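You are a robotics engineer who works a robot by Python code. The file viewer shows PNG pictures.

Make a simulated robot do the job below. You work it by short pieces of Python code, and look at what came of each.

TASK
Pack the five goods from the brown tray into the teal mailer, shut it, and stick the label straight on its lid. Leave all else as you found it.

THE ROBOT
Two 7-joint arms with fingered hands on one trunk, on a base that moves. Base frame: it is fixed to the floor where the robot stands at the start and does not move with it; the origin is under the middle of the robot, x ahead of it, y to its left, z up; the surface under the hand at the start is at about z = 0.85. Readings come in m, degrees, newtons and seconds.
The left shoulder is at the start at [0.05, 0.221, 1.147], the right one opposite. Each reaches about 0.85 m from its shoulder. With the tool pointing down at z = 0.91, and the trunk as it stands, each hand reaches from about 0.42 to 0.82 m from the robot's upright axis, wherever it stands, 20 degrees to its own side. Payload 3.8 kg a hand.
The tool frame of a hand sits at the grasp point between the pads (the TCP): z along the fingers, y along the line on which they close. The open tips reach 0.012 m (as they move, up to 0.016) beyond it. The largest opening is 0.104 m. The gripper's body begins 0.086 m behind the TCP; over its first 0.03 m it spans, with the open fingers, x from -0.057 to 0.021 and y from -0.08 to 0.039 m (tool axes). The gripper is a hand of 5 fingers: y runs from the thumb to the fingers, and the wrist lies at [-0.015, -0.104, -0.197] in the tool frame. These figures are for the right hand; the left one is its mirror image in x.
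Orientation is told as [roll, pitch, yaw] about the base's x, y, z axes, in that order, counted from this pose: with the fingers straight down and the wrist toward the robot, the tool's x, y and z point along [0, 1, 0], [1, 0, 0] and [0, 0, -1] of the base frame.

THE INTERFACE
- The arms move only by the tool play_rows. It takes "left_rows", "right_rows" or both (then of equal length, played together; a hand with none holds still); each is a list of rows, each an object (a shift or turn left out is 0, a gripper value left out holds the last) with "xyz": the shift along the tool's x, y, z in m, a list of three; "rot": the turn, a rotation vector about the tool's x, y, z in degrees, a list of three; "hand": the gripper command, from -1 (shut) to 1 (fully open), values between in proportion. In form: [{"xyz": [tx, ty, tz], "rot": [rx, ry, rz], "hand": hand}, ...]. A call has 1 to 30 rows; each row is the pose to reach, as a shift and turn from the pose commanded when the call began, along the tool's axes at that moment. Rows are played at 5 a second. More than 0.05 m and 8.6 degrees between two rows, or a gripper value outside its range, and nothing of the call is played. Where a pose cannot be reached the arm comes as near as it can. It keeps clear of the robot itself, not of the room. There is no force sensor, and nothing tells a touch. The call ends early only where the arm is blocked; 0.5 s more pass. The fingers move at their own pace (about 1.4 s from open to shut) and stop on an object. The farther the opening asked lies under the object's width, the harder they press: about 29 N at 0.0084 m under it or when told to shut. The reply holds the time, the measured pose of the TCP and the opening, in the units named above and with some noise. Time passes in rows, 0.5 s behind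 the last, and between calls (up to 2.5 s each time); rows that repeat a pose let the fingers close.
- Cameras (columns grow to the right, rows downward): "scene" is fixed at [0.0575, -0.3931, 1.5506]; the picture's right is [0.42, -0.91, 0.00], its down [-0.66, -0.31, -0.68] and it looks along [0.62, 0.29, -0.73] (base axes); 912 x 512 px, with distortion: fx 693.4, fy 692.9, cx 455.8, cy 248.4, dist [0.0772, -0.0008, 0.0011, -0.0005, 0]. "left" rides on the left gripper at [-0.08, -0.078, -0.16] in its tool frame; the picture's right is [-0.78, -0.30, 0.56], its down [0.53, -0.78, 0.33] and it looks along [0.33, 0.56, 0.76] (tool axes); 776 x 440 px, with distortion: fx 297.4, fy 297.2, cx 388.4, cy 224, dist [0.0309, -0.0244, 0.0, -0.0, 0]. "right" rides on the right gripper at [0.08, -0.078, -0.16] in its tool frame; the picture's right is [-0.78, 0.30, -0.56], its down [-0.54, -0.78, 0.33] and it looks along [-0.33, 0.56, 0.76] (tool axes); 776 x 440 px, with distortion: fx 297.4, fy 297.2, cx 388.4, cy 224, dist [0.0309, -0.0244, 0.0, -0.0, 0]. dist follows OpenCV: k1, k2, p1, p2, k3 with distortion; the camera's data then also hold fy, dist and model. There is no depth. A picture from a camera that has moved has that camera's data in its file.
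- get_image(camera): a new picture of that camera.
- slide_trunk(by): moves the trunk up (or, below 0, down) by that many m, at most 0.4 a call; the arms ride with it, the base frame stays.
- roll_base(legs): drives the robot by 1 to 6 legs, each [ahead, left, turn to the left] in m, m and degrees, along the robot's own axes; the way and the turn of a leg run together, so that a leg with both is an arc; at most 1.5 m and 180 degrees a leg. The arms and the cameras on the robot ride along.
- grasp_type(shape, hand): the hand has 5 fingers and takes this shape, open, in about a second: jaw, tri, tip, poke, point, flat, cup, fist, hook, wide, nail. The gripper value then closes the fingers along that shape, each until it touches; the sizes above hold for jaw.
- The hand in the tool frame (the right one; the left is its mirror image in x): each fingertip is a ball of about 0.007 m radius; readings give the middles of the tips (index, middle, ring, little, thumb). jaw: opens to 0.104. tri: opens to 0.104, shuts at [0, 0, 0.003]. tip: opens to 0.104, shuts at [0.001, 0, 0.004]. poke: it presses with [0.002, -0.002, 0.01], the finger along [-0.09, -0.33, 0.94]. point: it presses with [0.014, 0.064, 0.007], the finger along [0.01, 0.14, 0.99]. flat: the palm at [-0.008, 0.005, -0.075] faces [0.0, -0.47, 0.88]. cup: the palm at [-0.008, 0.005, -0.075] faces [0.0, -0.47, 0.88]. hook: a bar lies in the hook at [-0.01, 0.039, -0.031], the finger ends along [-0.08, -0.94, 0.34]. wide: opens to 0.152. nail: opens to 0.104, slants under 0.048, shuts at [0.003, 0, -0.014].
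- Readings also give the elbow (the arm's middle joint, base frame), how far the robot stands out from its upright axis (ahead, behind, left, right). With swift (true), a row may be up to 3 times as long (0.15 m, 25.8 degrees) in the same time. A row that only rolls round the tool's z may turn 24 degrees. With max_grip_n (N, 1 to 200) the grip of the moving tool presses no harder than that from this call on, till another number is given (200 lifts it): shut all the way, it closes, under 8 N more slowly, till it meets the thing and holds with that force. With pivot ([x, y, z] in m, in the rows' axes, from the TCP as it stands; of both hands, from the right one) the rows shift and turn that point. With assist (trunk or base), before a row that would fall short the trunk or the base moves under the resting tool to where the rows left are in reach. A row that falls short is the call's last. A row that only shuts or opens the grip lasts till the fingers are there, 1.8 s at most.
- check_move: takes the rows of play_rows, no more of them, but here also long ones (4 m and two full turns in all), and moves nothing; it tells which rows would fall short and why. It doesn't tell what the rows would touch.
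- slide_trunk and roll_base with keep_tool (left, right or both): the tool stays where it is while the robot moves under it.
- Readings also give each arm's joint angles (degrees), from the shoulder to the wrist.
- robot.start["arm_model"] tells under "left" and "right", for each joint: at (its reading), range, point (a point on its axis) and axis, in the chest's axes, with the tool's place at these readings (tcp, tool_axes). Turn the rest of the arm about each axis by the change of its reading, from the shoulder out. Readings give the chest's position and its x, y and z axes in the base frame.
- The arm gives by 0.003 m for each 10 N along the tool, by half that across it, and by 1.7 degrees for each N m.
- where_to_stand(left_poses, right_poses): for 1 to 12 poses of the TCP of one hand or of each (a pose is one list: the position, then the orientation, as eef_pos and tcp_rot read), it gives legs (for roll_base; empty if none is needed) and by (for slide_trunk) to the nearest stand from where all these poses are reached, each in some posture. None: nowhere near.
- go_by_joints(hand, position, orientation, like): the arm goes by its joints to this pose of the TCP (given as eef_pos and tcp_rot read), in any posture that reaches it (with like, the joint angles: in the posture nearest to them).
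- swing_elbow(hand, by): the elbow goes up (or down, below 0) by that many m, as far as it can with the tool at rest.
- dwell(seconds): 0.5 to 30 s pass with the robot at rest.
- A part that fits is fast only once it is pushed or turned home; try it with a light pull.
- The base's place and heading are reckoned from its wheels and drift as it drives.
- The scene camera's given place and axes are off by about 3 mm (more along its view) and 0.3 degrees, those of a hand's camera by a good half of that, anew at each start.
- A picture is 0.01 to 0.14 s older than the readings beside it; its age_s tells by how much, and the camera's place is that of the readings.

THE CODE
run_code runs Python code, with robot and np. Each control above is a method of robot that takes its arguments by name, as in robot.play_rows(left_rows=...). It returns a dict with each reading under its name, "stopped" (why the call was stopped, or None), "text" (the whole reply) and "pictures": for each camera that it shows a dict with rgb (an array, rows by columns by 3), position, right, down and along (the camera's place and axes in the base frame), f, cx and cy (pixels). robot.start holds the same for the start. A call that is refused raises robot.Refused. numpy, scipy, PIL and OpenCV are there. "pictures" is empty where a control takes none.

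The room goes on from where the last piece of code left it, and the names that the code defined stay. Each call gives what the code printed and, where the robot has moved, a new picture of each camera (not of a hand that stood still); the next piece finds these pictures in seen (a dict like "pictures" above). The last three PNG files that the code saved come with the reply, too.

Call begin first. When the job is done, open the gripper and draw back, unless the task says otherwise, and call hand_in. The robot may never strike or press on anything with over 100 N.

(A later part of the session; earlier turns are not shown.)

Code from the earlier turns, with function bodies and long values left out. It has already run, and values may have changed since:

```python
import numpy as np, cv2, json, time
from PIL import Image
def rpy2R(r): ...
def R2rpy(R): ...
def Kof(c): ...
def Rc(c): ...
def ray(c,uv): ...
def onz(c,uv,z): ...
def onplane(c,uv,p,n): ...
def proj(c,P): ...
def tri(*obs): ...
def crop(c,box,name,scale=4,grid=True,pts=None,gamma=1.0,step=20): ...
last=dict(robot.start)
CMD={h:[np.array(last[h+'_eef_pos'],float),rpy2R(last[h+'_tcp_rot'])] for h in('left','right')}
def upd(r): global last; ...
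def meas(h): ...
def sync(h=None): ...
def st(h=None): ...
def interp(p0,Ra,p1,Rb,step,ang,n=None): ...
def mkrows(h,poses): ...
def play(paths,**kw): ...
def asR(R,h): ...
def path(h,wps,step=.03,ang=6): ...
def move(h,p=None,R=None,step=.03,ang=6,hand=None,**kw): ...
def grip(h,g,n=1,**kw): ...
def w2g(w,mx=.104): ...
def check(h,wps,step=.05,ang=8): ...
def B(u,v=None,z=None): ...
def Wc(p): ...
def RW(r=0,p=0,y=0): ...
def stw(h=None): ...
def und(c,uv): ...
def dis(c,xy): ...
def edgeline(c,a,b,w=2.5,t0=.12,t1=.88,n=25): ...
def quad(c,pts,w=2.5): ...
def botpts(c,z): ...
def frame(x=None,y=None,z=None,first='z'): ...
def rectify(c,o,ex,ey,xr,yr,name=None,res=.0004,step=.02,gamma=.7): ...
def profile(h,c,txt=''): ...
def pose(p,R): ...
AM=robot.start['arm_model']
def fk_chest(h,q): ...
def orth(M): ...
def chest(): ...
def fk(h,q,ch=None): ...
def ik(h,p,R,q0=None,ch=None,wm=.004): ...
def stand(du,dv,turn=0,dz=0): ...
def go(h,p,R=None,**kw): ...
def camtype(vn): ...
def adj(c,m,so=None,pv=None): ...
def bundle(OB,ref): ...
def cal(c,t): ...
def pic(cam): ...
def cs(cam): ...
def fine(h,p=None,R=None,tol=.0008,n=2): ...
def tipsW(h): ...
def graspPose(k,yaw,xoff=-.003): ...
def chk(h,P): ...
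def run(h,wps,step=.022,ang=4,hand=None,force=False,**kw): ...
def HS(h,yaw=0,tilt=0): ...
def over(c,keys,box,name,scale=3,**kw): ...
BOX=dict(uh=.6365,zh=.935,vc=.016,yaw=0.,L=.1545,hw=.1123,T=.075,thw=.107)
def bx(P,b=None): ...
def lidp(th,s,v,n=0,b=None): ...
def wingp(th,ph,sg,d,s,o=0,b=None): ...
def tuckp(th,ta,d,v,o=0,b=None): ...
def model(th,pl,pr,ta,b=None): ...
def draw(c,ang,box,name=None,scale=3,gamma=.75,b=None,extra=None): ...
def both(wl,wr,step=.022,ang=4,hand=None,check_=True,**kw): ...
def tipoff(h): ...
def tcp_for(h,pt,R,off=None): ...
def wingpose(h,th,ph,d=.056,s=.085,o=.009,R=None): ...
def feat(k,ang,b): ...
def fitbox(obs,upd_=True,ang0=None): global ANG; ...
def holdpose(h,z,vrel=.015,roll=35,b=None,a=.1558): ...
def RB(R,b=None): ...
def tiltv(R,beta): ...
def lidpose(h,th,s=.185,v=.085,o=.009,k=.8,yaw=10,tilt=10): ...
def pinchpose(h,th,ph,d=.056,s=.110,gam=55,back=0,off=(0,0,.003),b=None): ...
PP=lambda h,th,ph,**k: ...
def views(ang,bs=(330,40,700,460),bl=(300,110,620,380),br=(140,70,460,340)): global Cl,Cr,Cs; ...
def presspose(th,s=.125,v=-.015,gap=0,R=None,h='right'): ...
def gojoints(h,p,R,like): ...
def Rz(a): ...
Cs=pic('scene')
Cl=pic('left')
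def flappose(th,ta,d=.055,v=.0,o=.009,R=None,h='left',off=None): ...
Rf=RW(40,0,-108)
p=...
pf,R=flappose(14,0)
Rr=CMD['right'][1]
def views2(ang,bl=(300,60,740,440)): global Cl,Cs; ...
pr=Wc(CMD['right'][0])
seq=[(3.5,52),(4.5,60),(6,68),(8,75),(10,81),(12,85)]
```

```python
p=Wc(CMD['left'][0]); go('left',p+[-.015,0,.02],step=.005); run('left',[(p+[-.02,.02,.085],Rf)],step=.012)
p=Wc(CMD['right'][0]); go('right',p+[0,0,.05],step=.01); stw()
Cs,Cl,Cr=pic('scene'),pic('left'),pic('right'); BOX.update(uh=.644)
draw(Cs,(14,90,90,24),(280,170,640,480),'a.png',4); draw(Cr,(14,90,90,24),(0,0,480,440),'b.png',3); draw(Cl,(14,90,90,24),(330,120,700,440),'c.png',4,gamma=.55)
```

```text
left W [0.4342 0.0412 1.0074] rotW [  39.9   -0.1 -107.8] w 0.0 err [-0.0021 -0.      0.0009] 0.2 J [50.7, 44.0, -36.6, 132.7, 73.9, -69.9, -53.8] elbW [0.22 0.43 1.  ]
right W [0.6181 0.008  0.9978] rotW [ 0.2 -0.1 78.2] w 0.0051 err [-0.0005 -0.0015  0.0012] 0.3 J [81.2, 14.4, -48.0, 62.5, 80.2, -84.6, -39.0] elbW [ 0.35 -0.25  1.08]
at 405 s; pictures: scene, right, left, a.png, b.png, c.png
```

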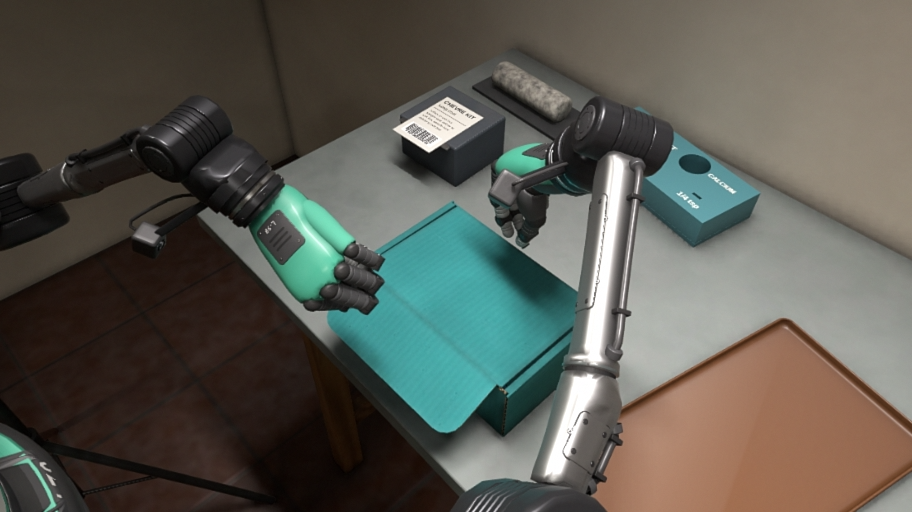

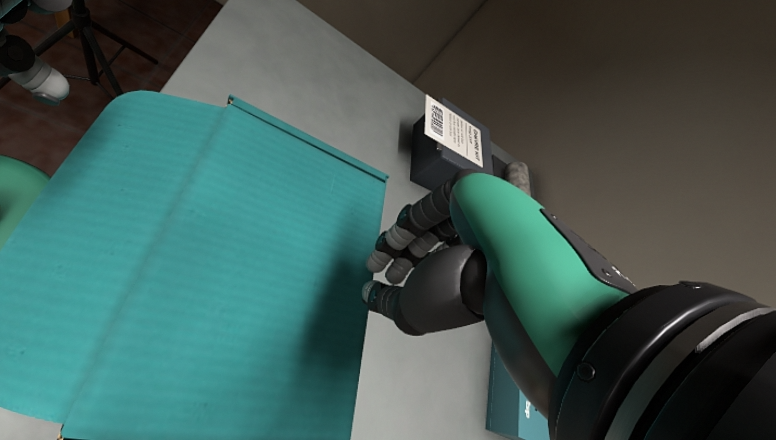

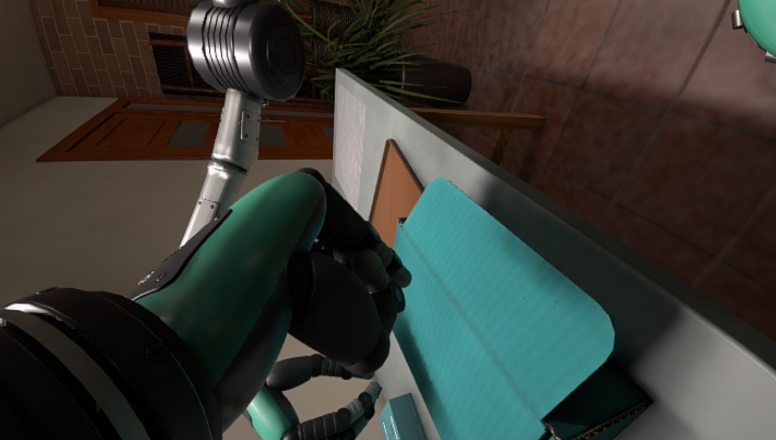

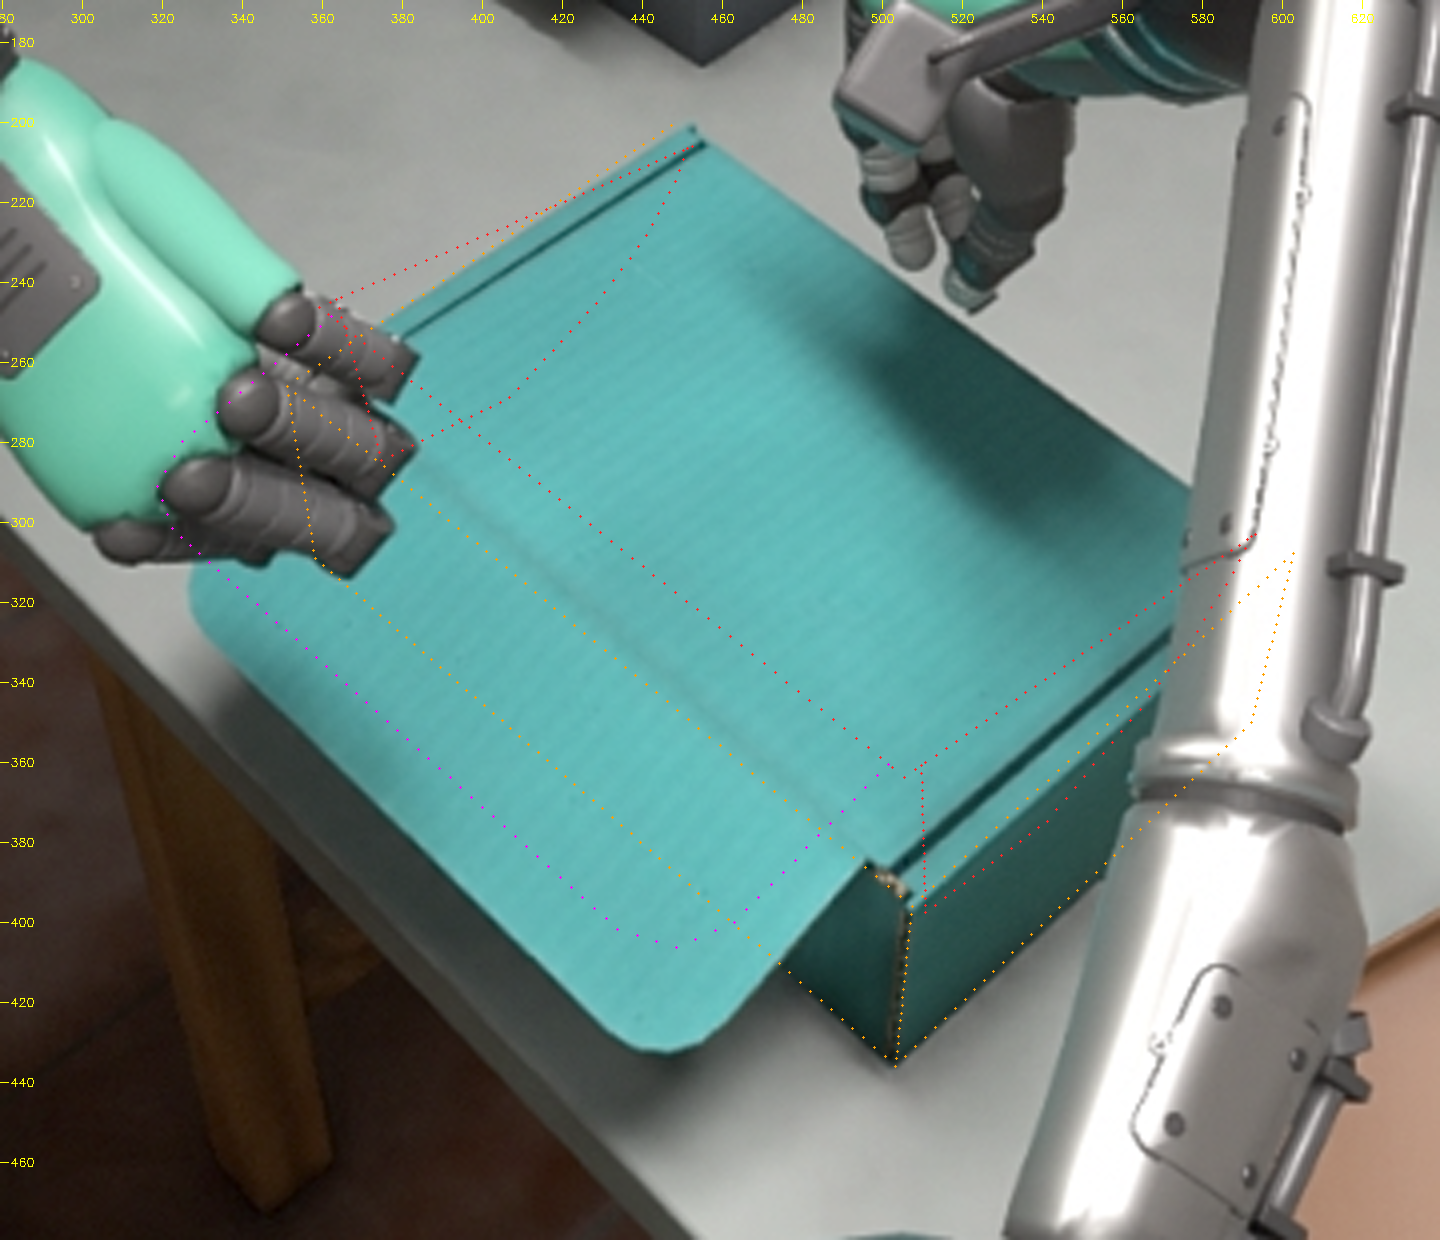

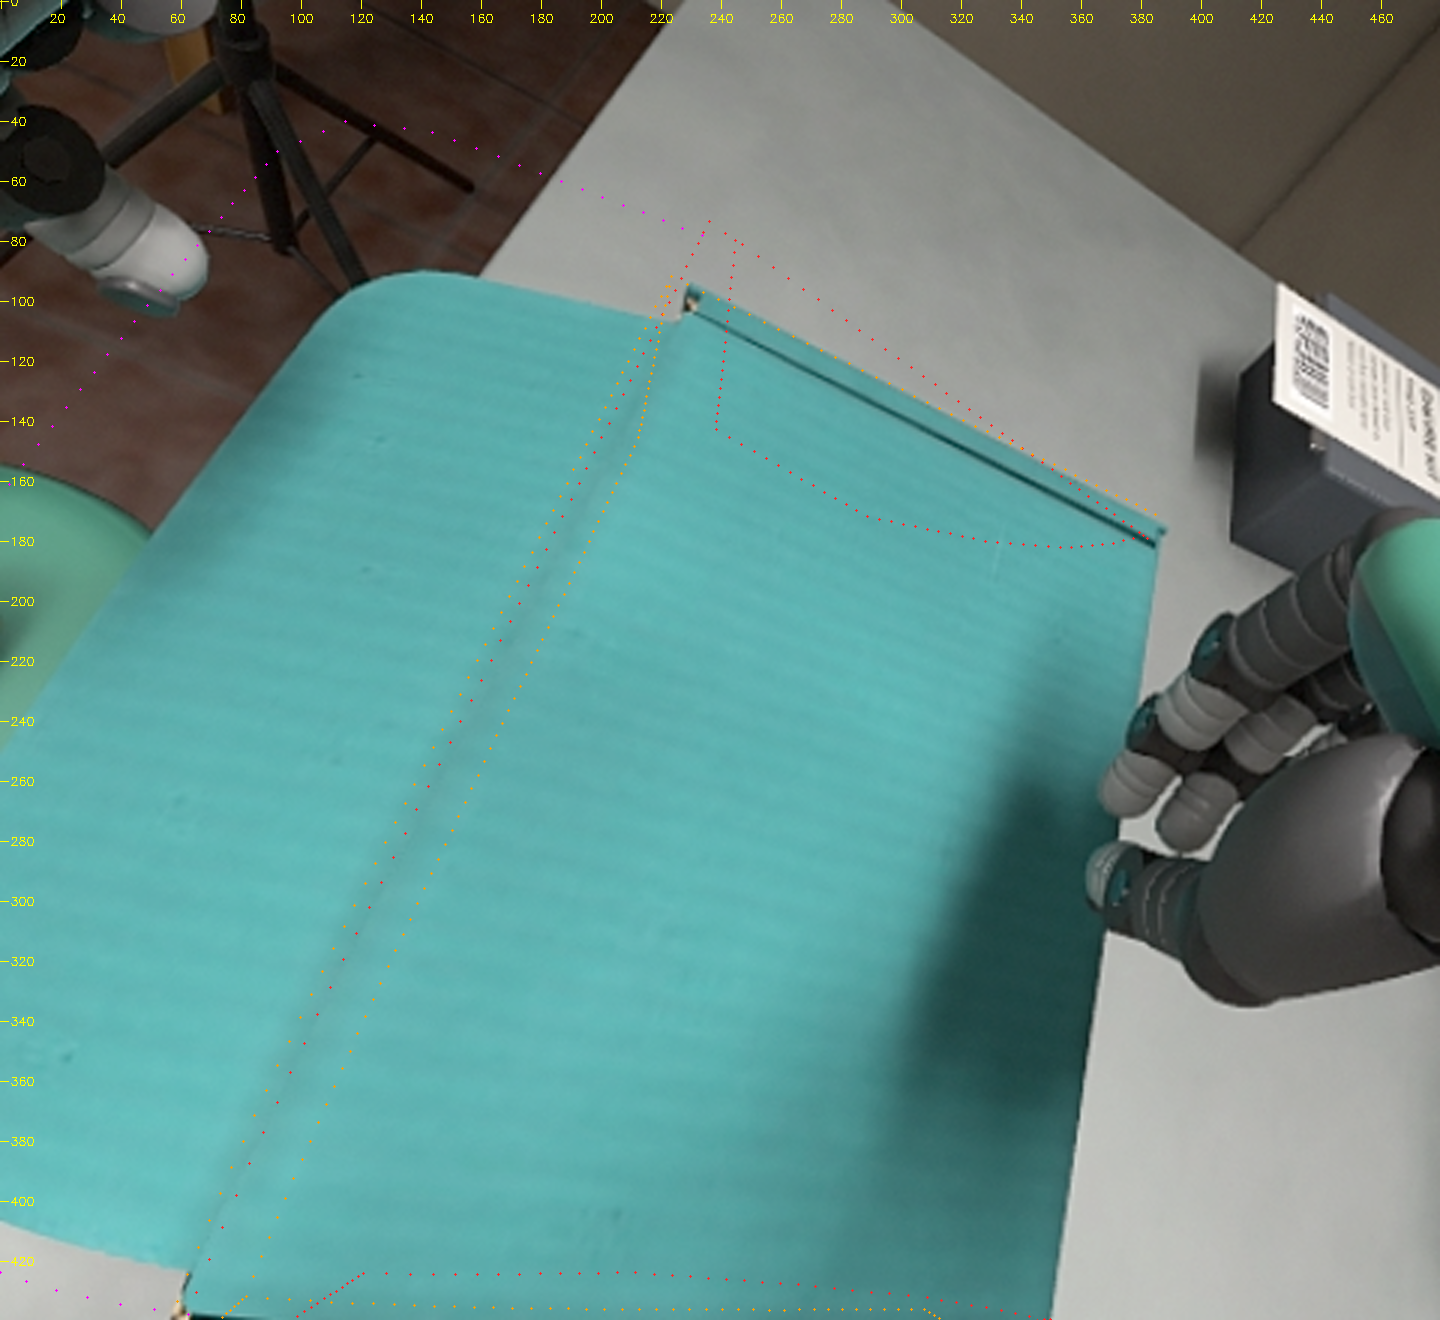

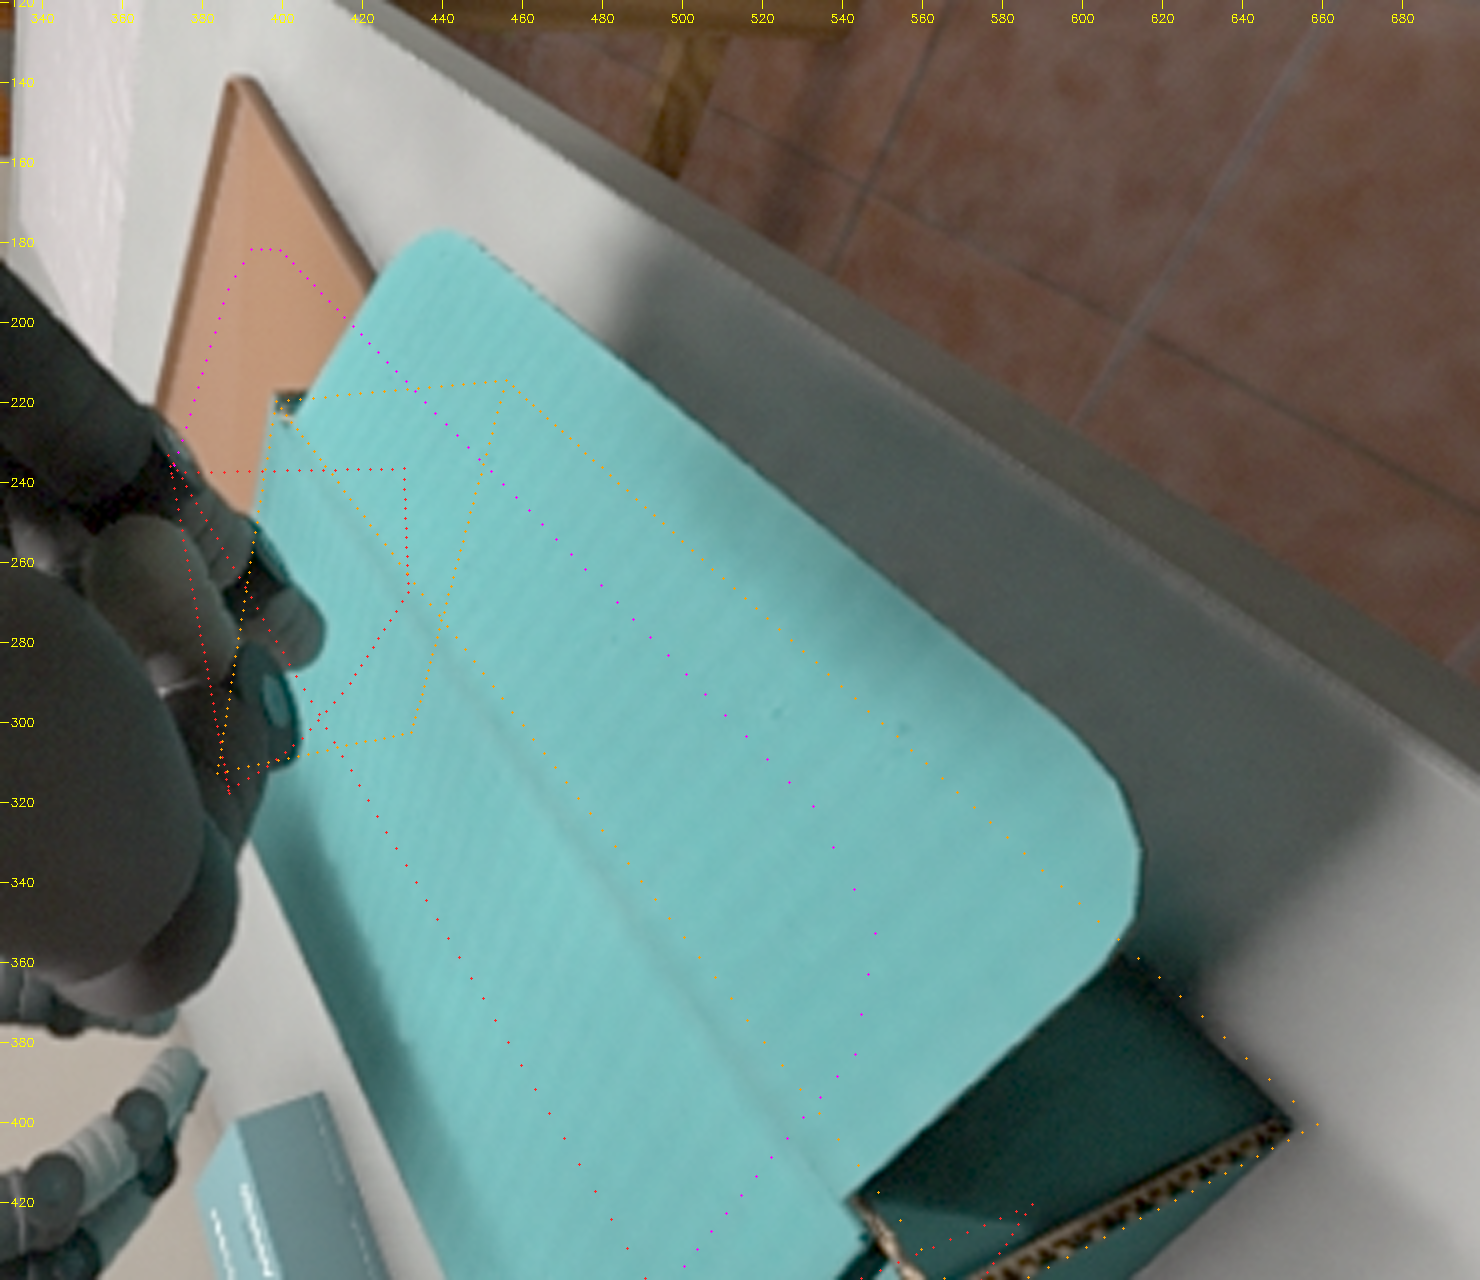

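```python
stw()
Cs,Cl,Cr=pic('scene'),pic('left'),pic('right')
Image.fromarray(Cs['rgb']).resize((1368,768),Image.BICUBIC).save('a.png')
crop(Cl,(0,0,776,440),'b.png',2,gamma=.6,step=40); crop(Cr,(0,0,776,440),'c.png',2,gamma=.6,step=40)
```

```text
left W [0.4342 0.0412 1.0074] rotW [  39.9   -0.1 -107.8] w 0.0 err [-0.0021 -0.      0.0009] 0.2 J [50.7, 44.0, -36.6, 132.7, 73.9, -69.9, -53.8] elbW [0.22 0.43 1.  ]
right W [0.6181 0.008  0.9978] rotW [ 0.2 -0.1 78.2] w 0.0051 err [-0.0005 -0.0015  0.0012] 0.3 J [81.2, 14.4, -48.0, 62.5, 80.2, -84.6, -39.0] elbW [ 0.35 -0.25  1.08]
at 405 s; pictures: a.png, b.png, c.png
```

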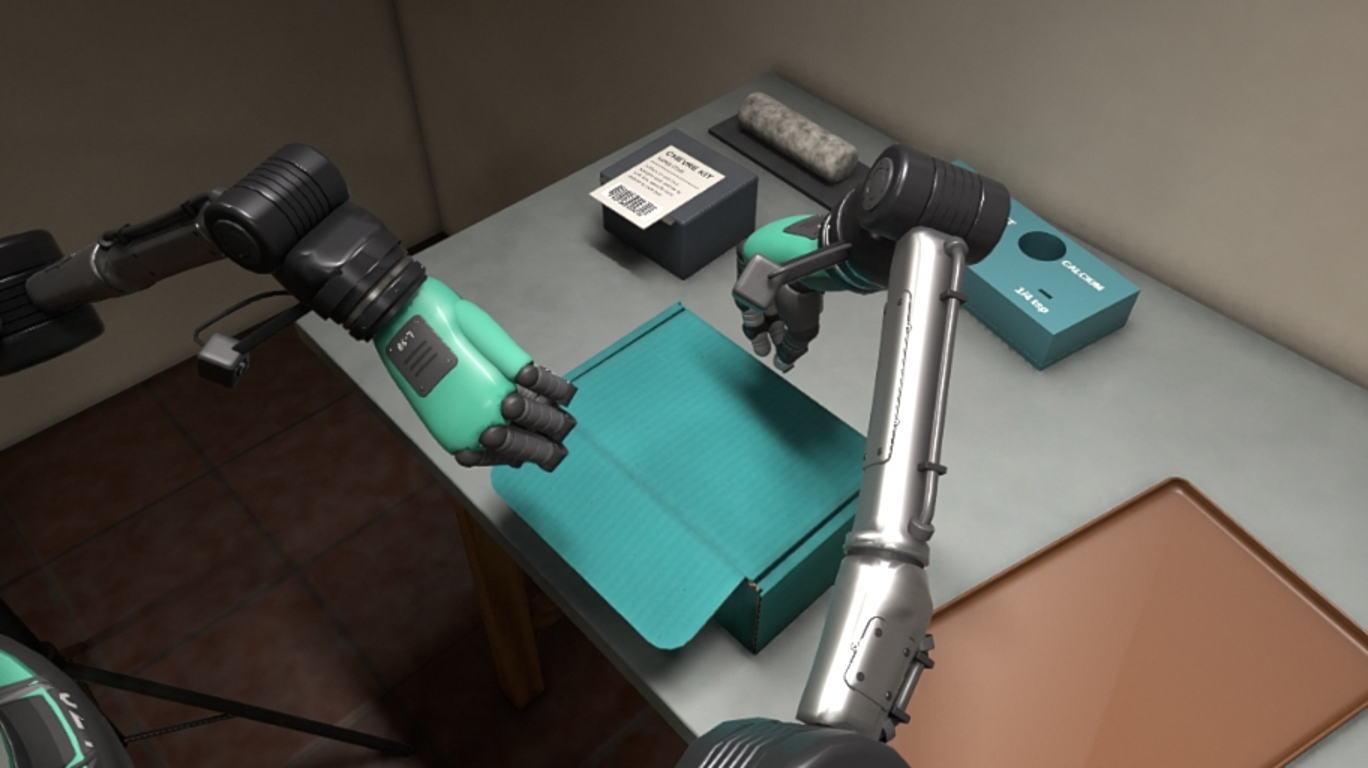

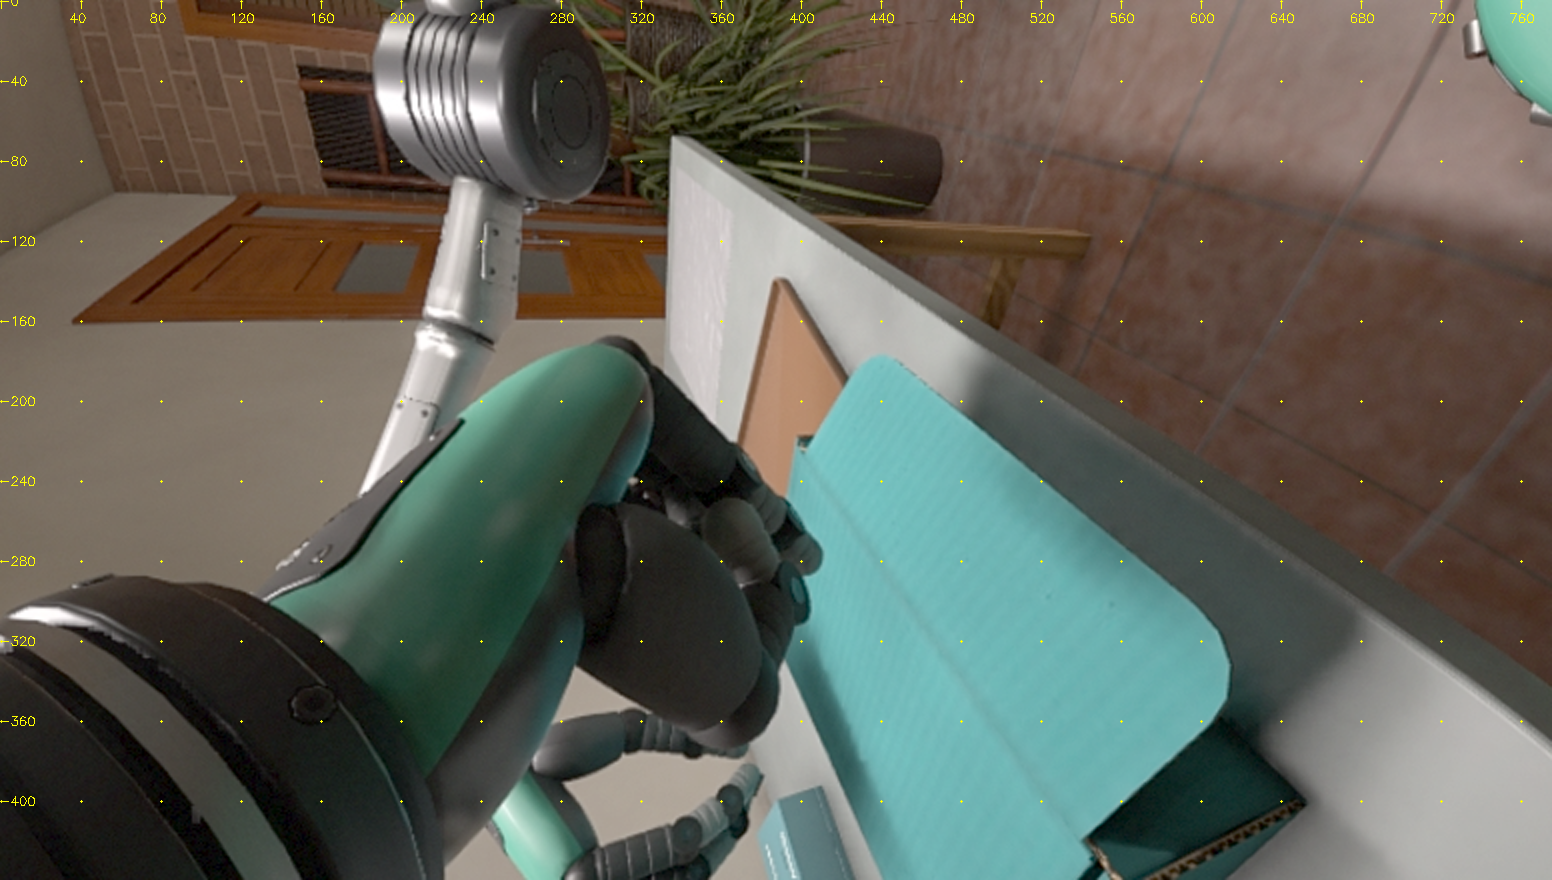

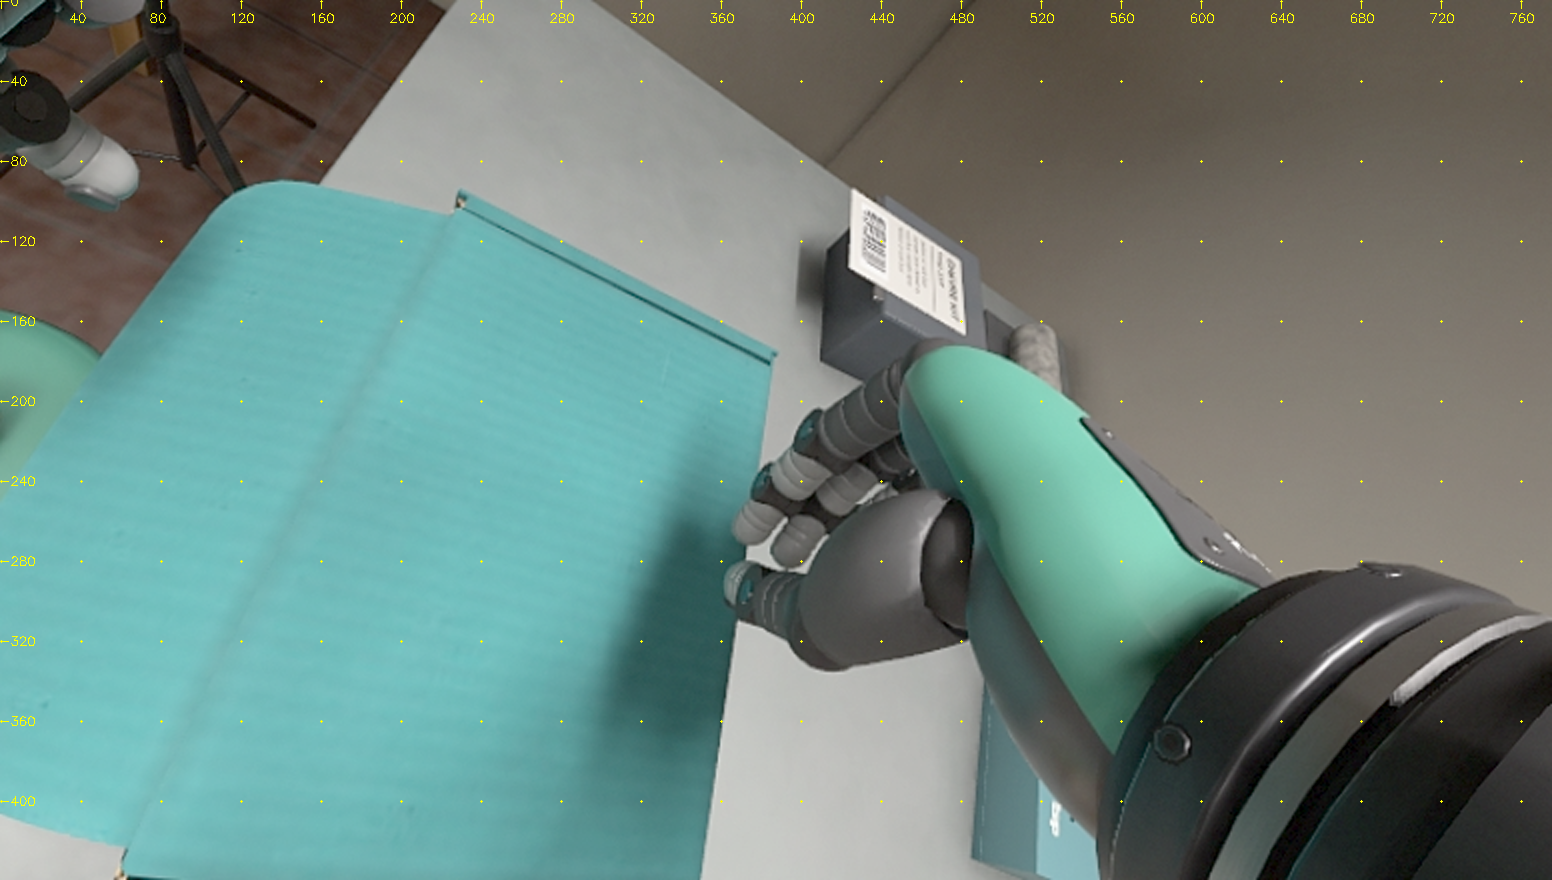

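```python
x=fitbox([(Cs,{'FRt':(507,397),'FRb':(502.5,437),'BLt':(452,200.5)}),(Cr,{'FLt':(229,94),'BLt':(388.5,176)}),(Cl,{'FRt':(398,217.5),'FLb':(653,401)})],ang0=[1.5,90,90,20])
for ta in (15,):
    ang=(1.5,90,90,ta)
    draw(Cs,ang,(280,170,640,480),'a.png',4); draw(Cl,ang,(360,140,720,440),'b.png',4,gamma=.55); draw(Cr,ang,(0,60,420,440),'c.png',3,gamma=.55)
```

```text
uh 0.6453 vc 0.0194 yaw 1.1 | lid 1.5 wL 90.0 wR 90.0 tuck 20.0 max res 1.1
at 405 s; pictures: a.png, b.png, c.png
```

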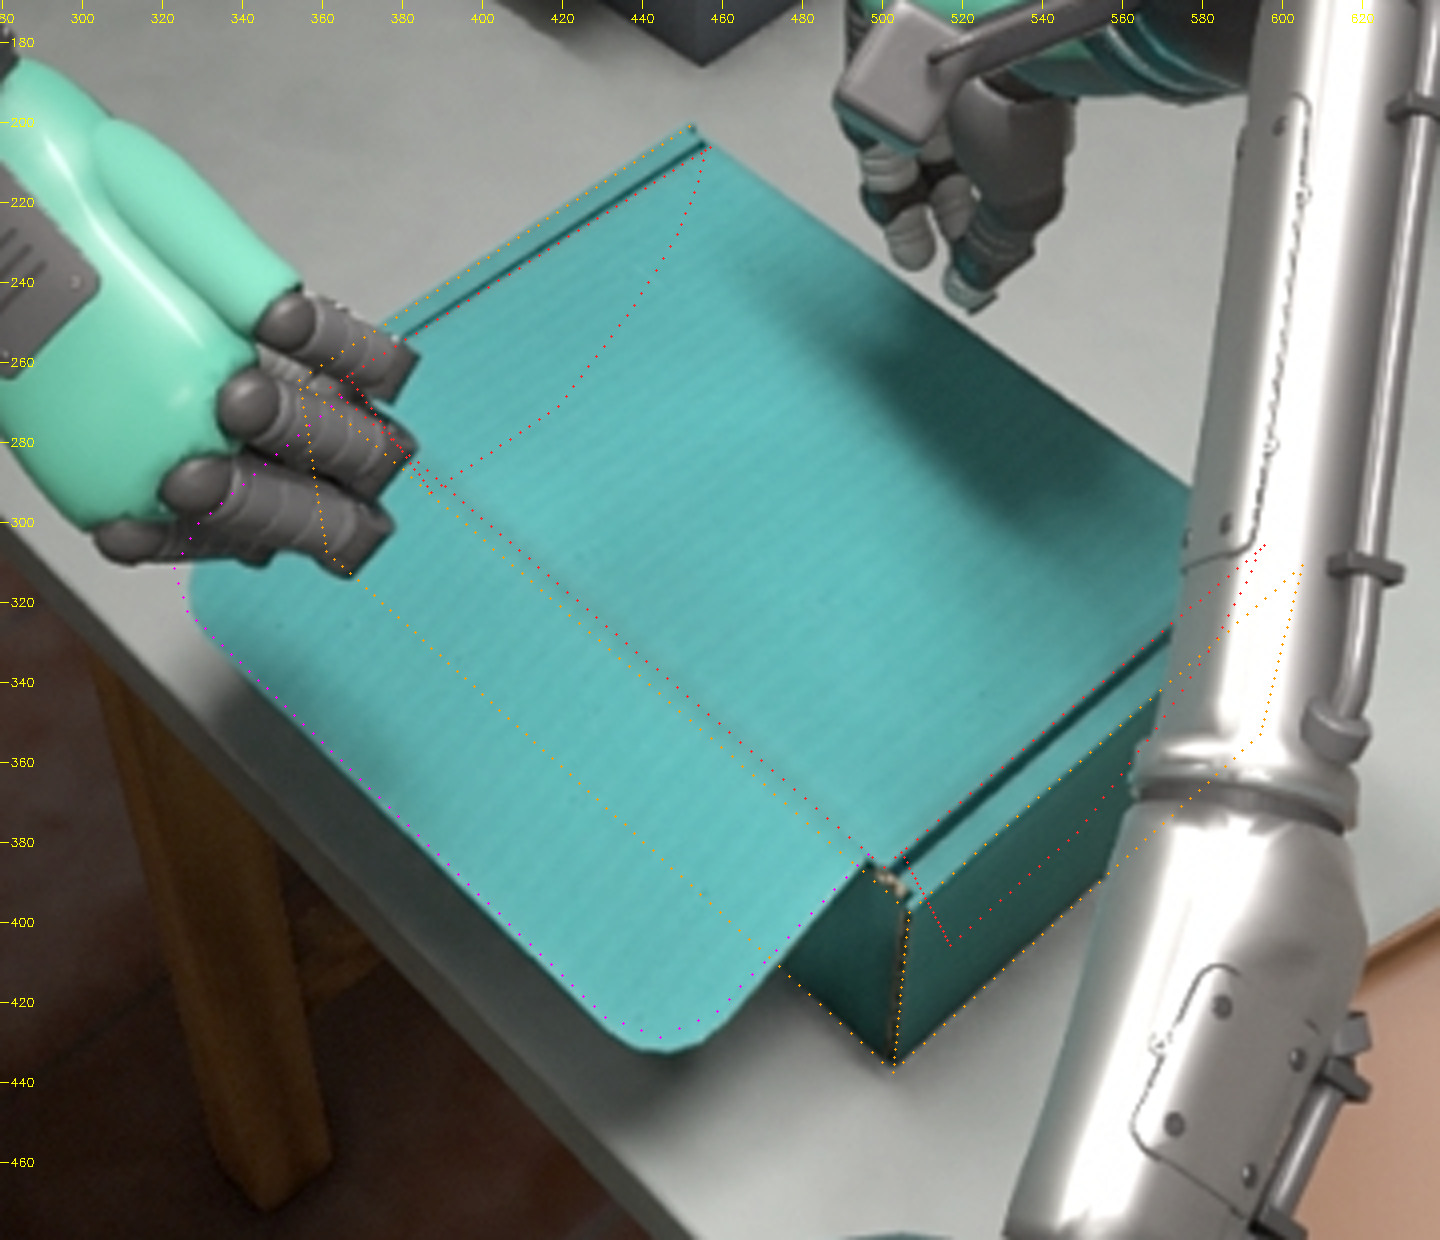

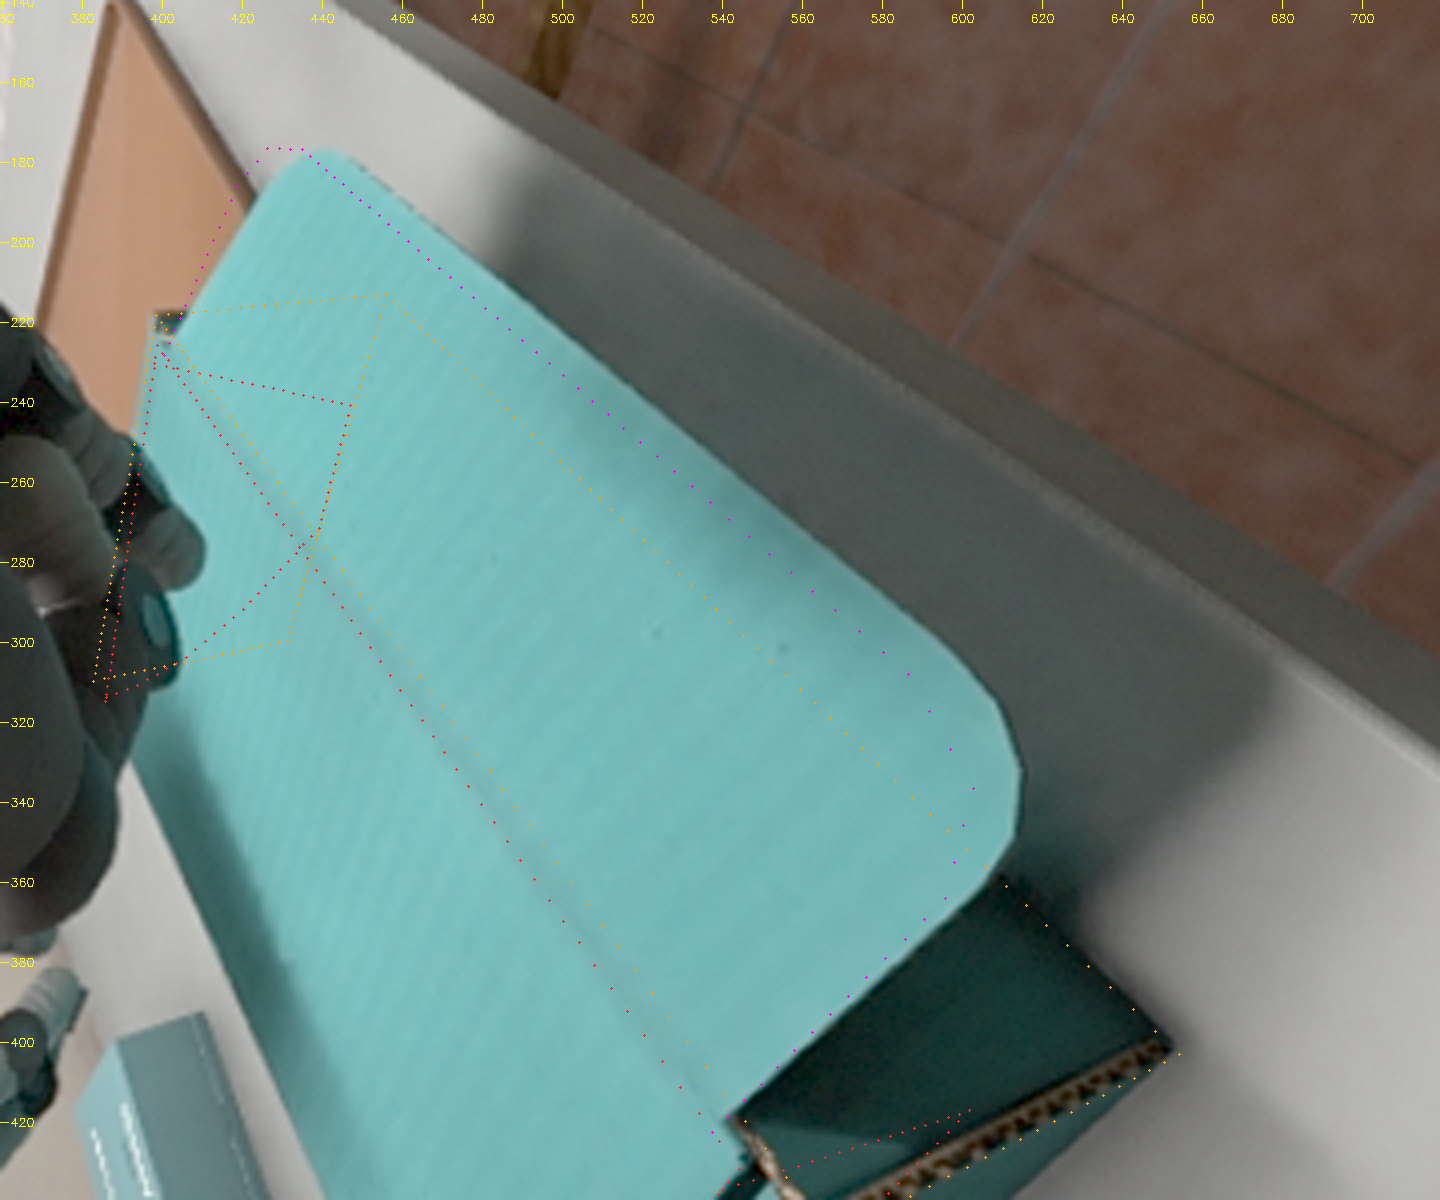

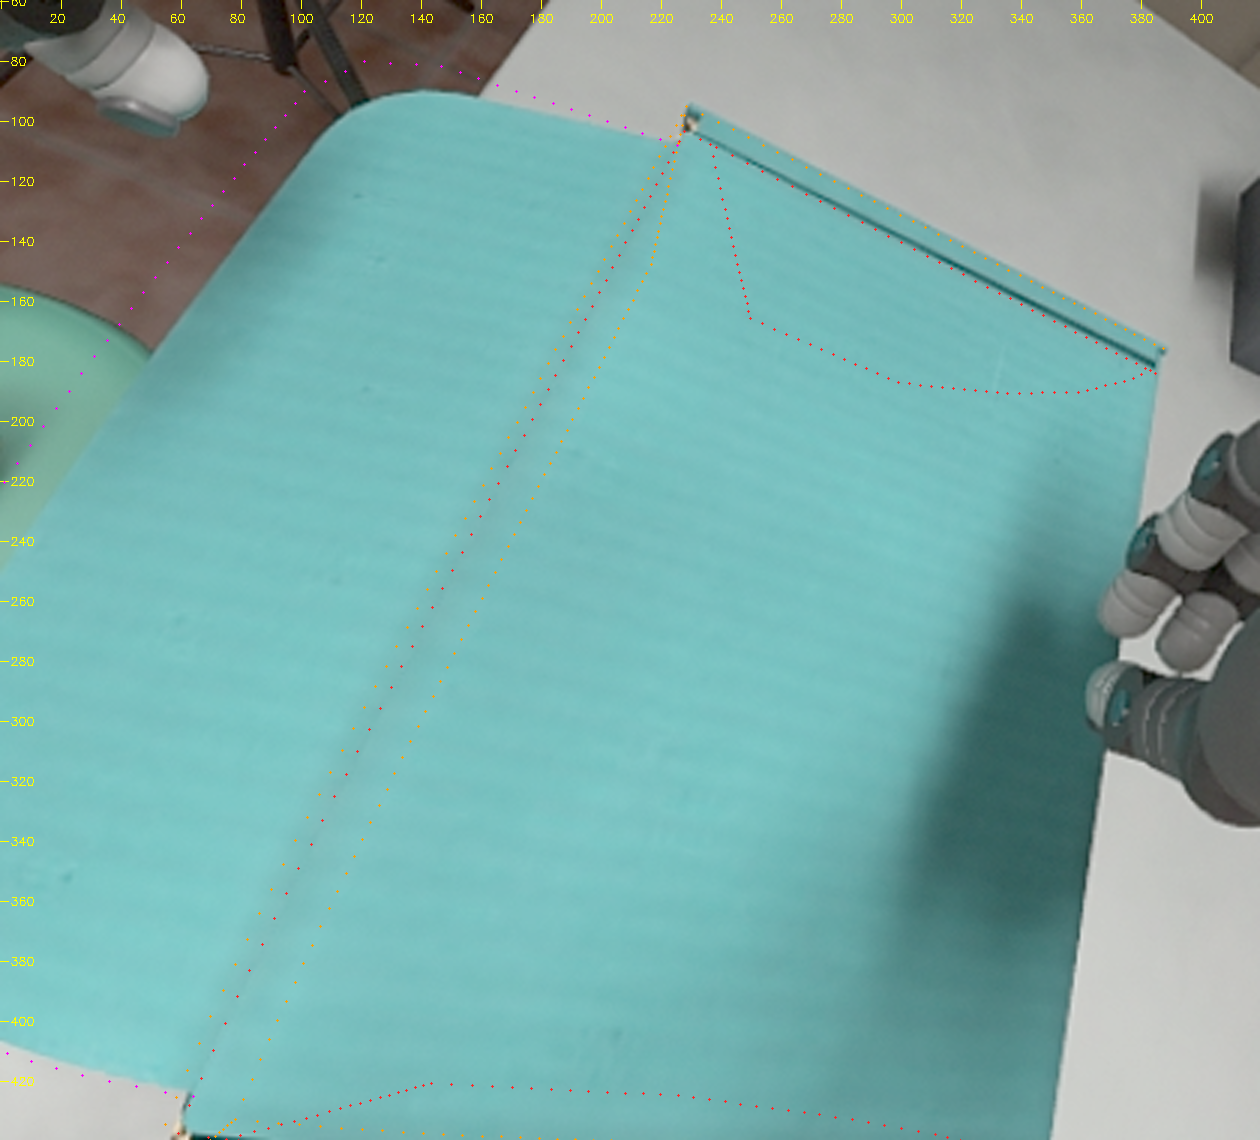

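```python
ANG=[1.5,90,90,26]
print(last['right_fingertips'], last['left_fingertips'])
for roll in (-5,-10,-15,-20):
  for yaw in (85,93):
    R=RW(roll,0,yaw)
    p=np.array([.672,.018,.915])
    q,e,m,_=ik('right',B(p),R)
    print(roll,yaw,q.round(0),round(e,4),round(m,1), check('right',[(B([.672,.018,.99]),R),(B(p),R)]).split('\n')[0][:150])
print(AM['right']['range'])
```

```text
[[0.0058, 0.0088, 0.0038], [-0.011, 0.0088, 0.0038], [-0.0268, 0.0095, -0.0006], [-0.043, 0.0122, -0.0124], [0.0003, -0.01, 0.0032]] [[-0.0022, 0.0009, 0.003], [0.0089, -0.0034, -0.0473], [0.025, -0.0072, -0.0559], [0.0361, -0.0095, -0.0616], [-0.0063, -0.0032, -0.0419]]
-5 85 [ 87.   5. -63.  34.  93. -72. -65.] 0.0001 28.3 every row is in reach
-5 93 [ 90.  -3. -59.  17.  93. -78. -80.] 0.0016 14.8 every row is in reach
-10 85 [ 84.  11. -64.  46.  90. -68. -61.] 0.0 33.7 every row is in reach
-10 93 [ 86.   6. -63.  37.  94. -72. -73.] 0.0001 29.5 every row is in reach
-15 85 [ 82.  15. -65.  55.  86. -64. -58.] 0.0 37.6 every row is in reach
-15 93 [ 83.  12. -64.  48.  91. -68. -70.] 0.0 34.8 every row is in reach
-20 85 [ 80.  18. -65.  62.  82. -60. -56.] 0.0 40.6 every row is in reach
-20 93 [ 81.  16. -63.  57.  87. -64. -68.] 0.0 38.6 every row is in reach
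[[-66.0, 170.0], [-23.0, 147.0], [-147.0, 147.0], [2.0, 144.0], [-164.0, 164.0], [-115.0, 115.0], [-172.0, 172.0]]
at 405 s; pictures: scene
```

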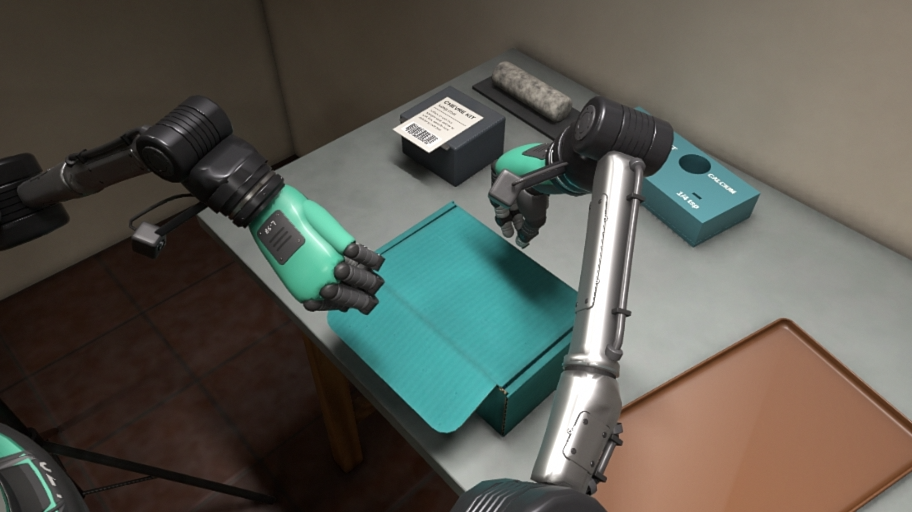

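```python
Rb=RW(-8,0,93)
run('right',[(np.array([.650,.018,.995]),Rb)],hand=w2g(.085))
grip('right',w2g(.085),2)
print(last['right_fingertips'])
run('right',[(np.array([.674,.018,.975]),Rb),(np.array([.676,.018,.915]),Rb)])
stw('right'); print(tipsW('right'))
Cs,Cr=pic('scene'),pic('right')
draw(Cs,ANG,(380,120,680,400),'a.png',4); draw(Cr,ANG,(100,60,600,440),'c.png',3,gamma=.55)
```

```text
[[0.0053, 0.0485, 0.0036], [-0.0104, 0.0494, 0.0041], [-0.0265, 0.0501, -0.0001], [-0.0432, 0.0504, -0.0154], [0.0002, -0.0503, 0.0033]]
right W [0.6747 0.0188 0.9152] rotW [-7.8 -0.4 93.3] w 0.0842 err [-0.0013  0.0008  0.0002] 0.5 J [85.6, -0.7, -47.3, 25.5, 80.3, -78.1, -78.3] elbW [ 0.35 -0.18  1.1 ]
[[ 0.6671  0.067   0.9113]
 [ 0.6827  0.0688  0.9129]
 [ 0.698   0.0703  0.9192]
 [ 0.7124  0.0713  0.9367]
 [ 0.6778 -0.0314  0.9116]]
at 409 s; pictures: scene, right, a.png, c.png
```

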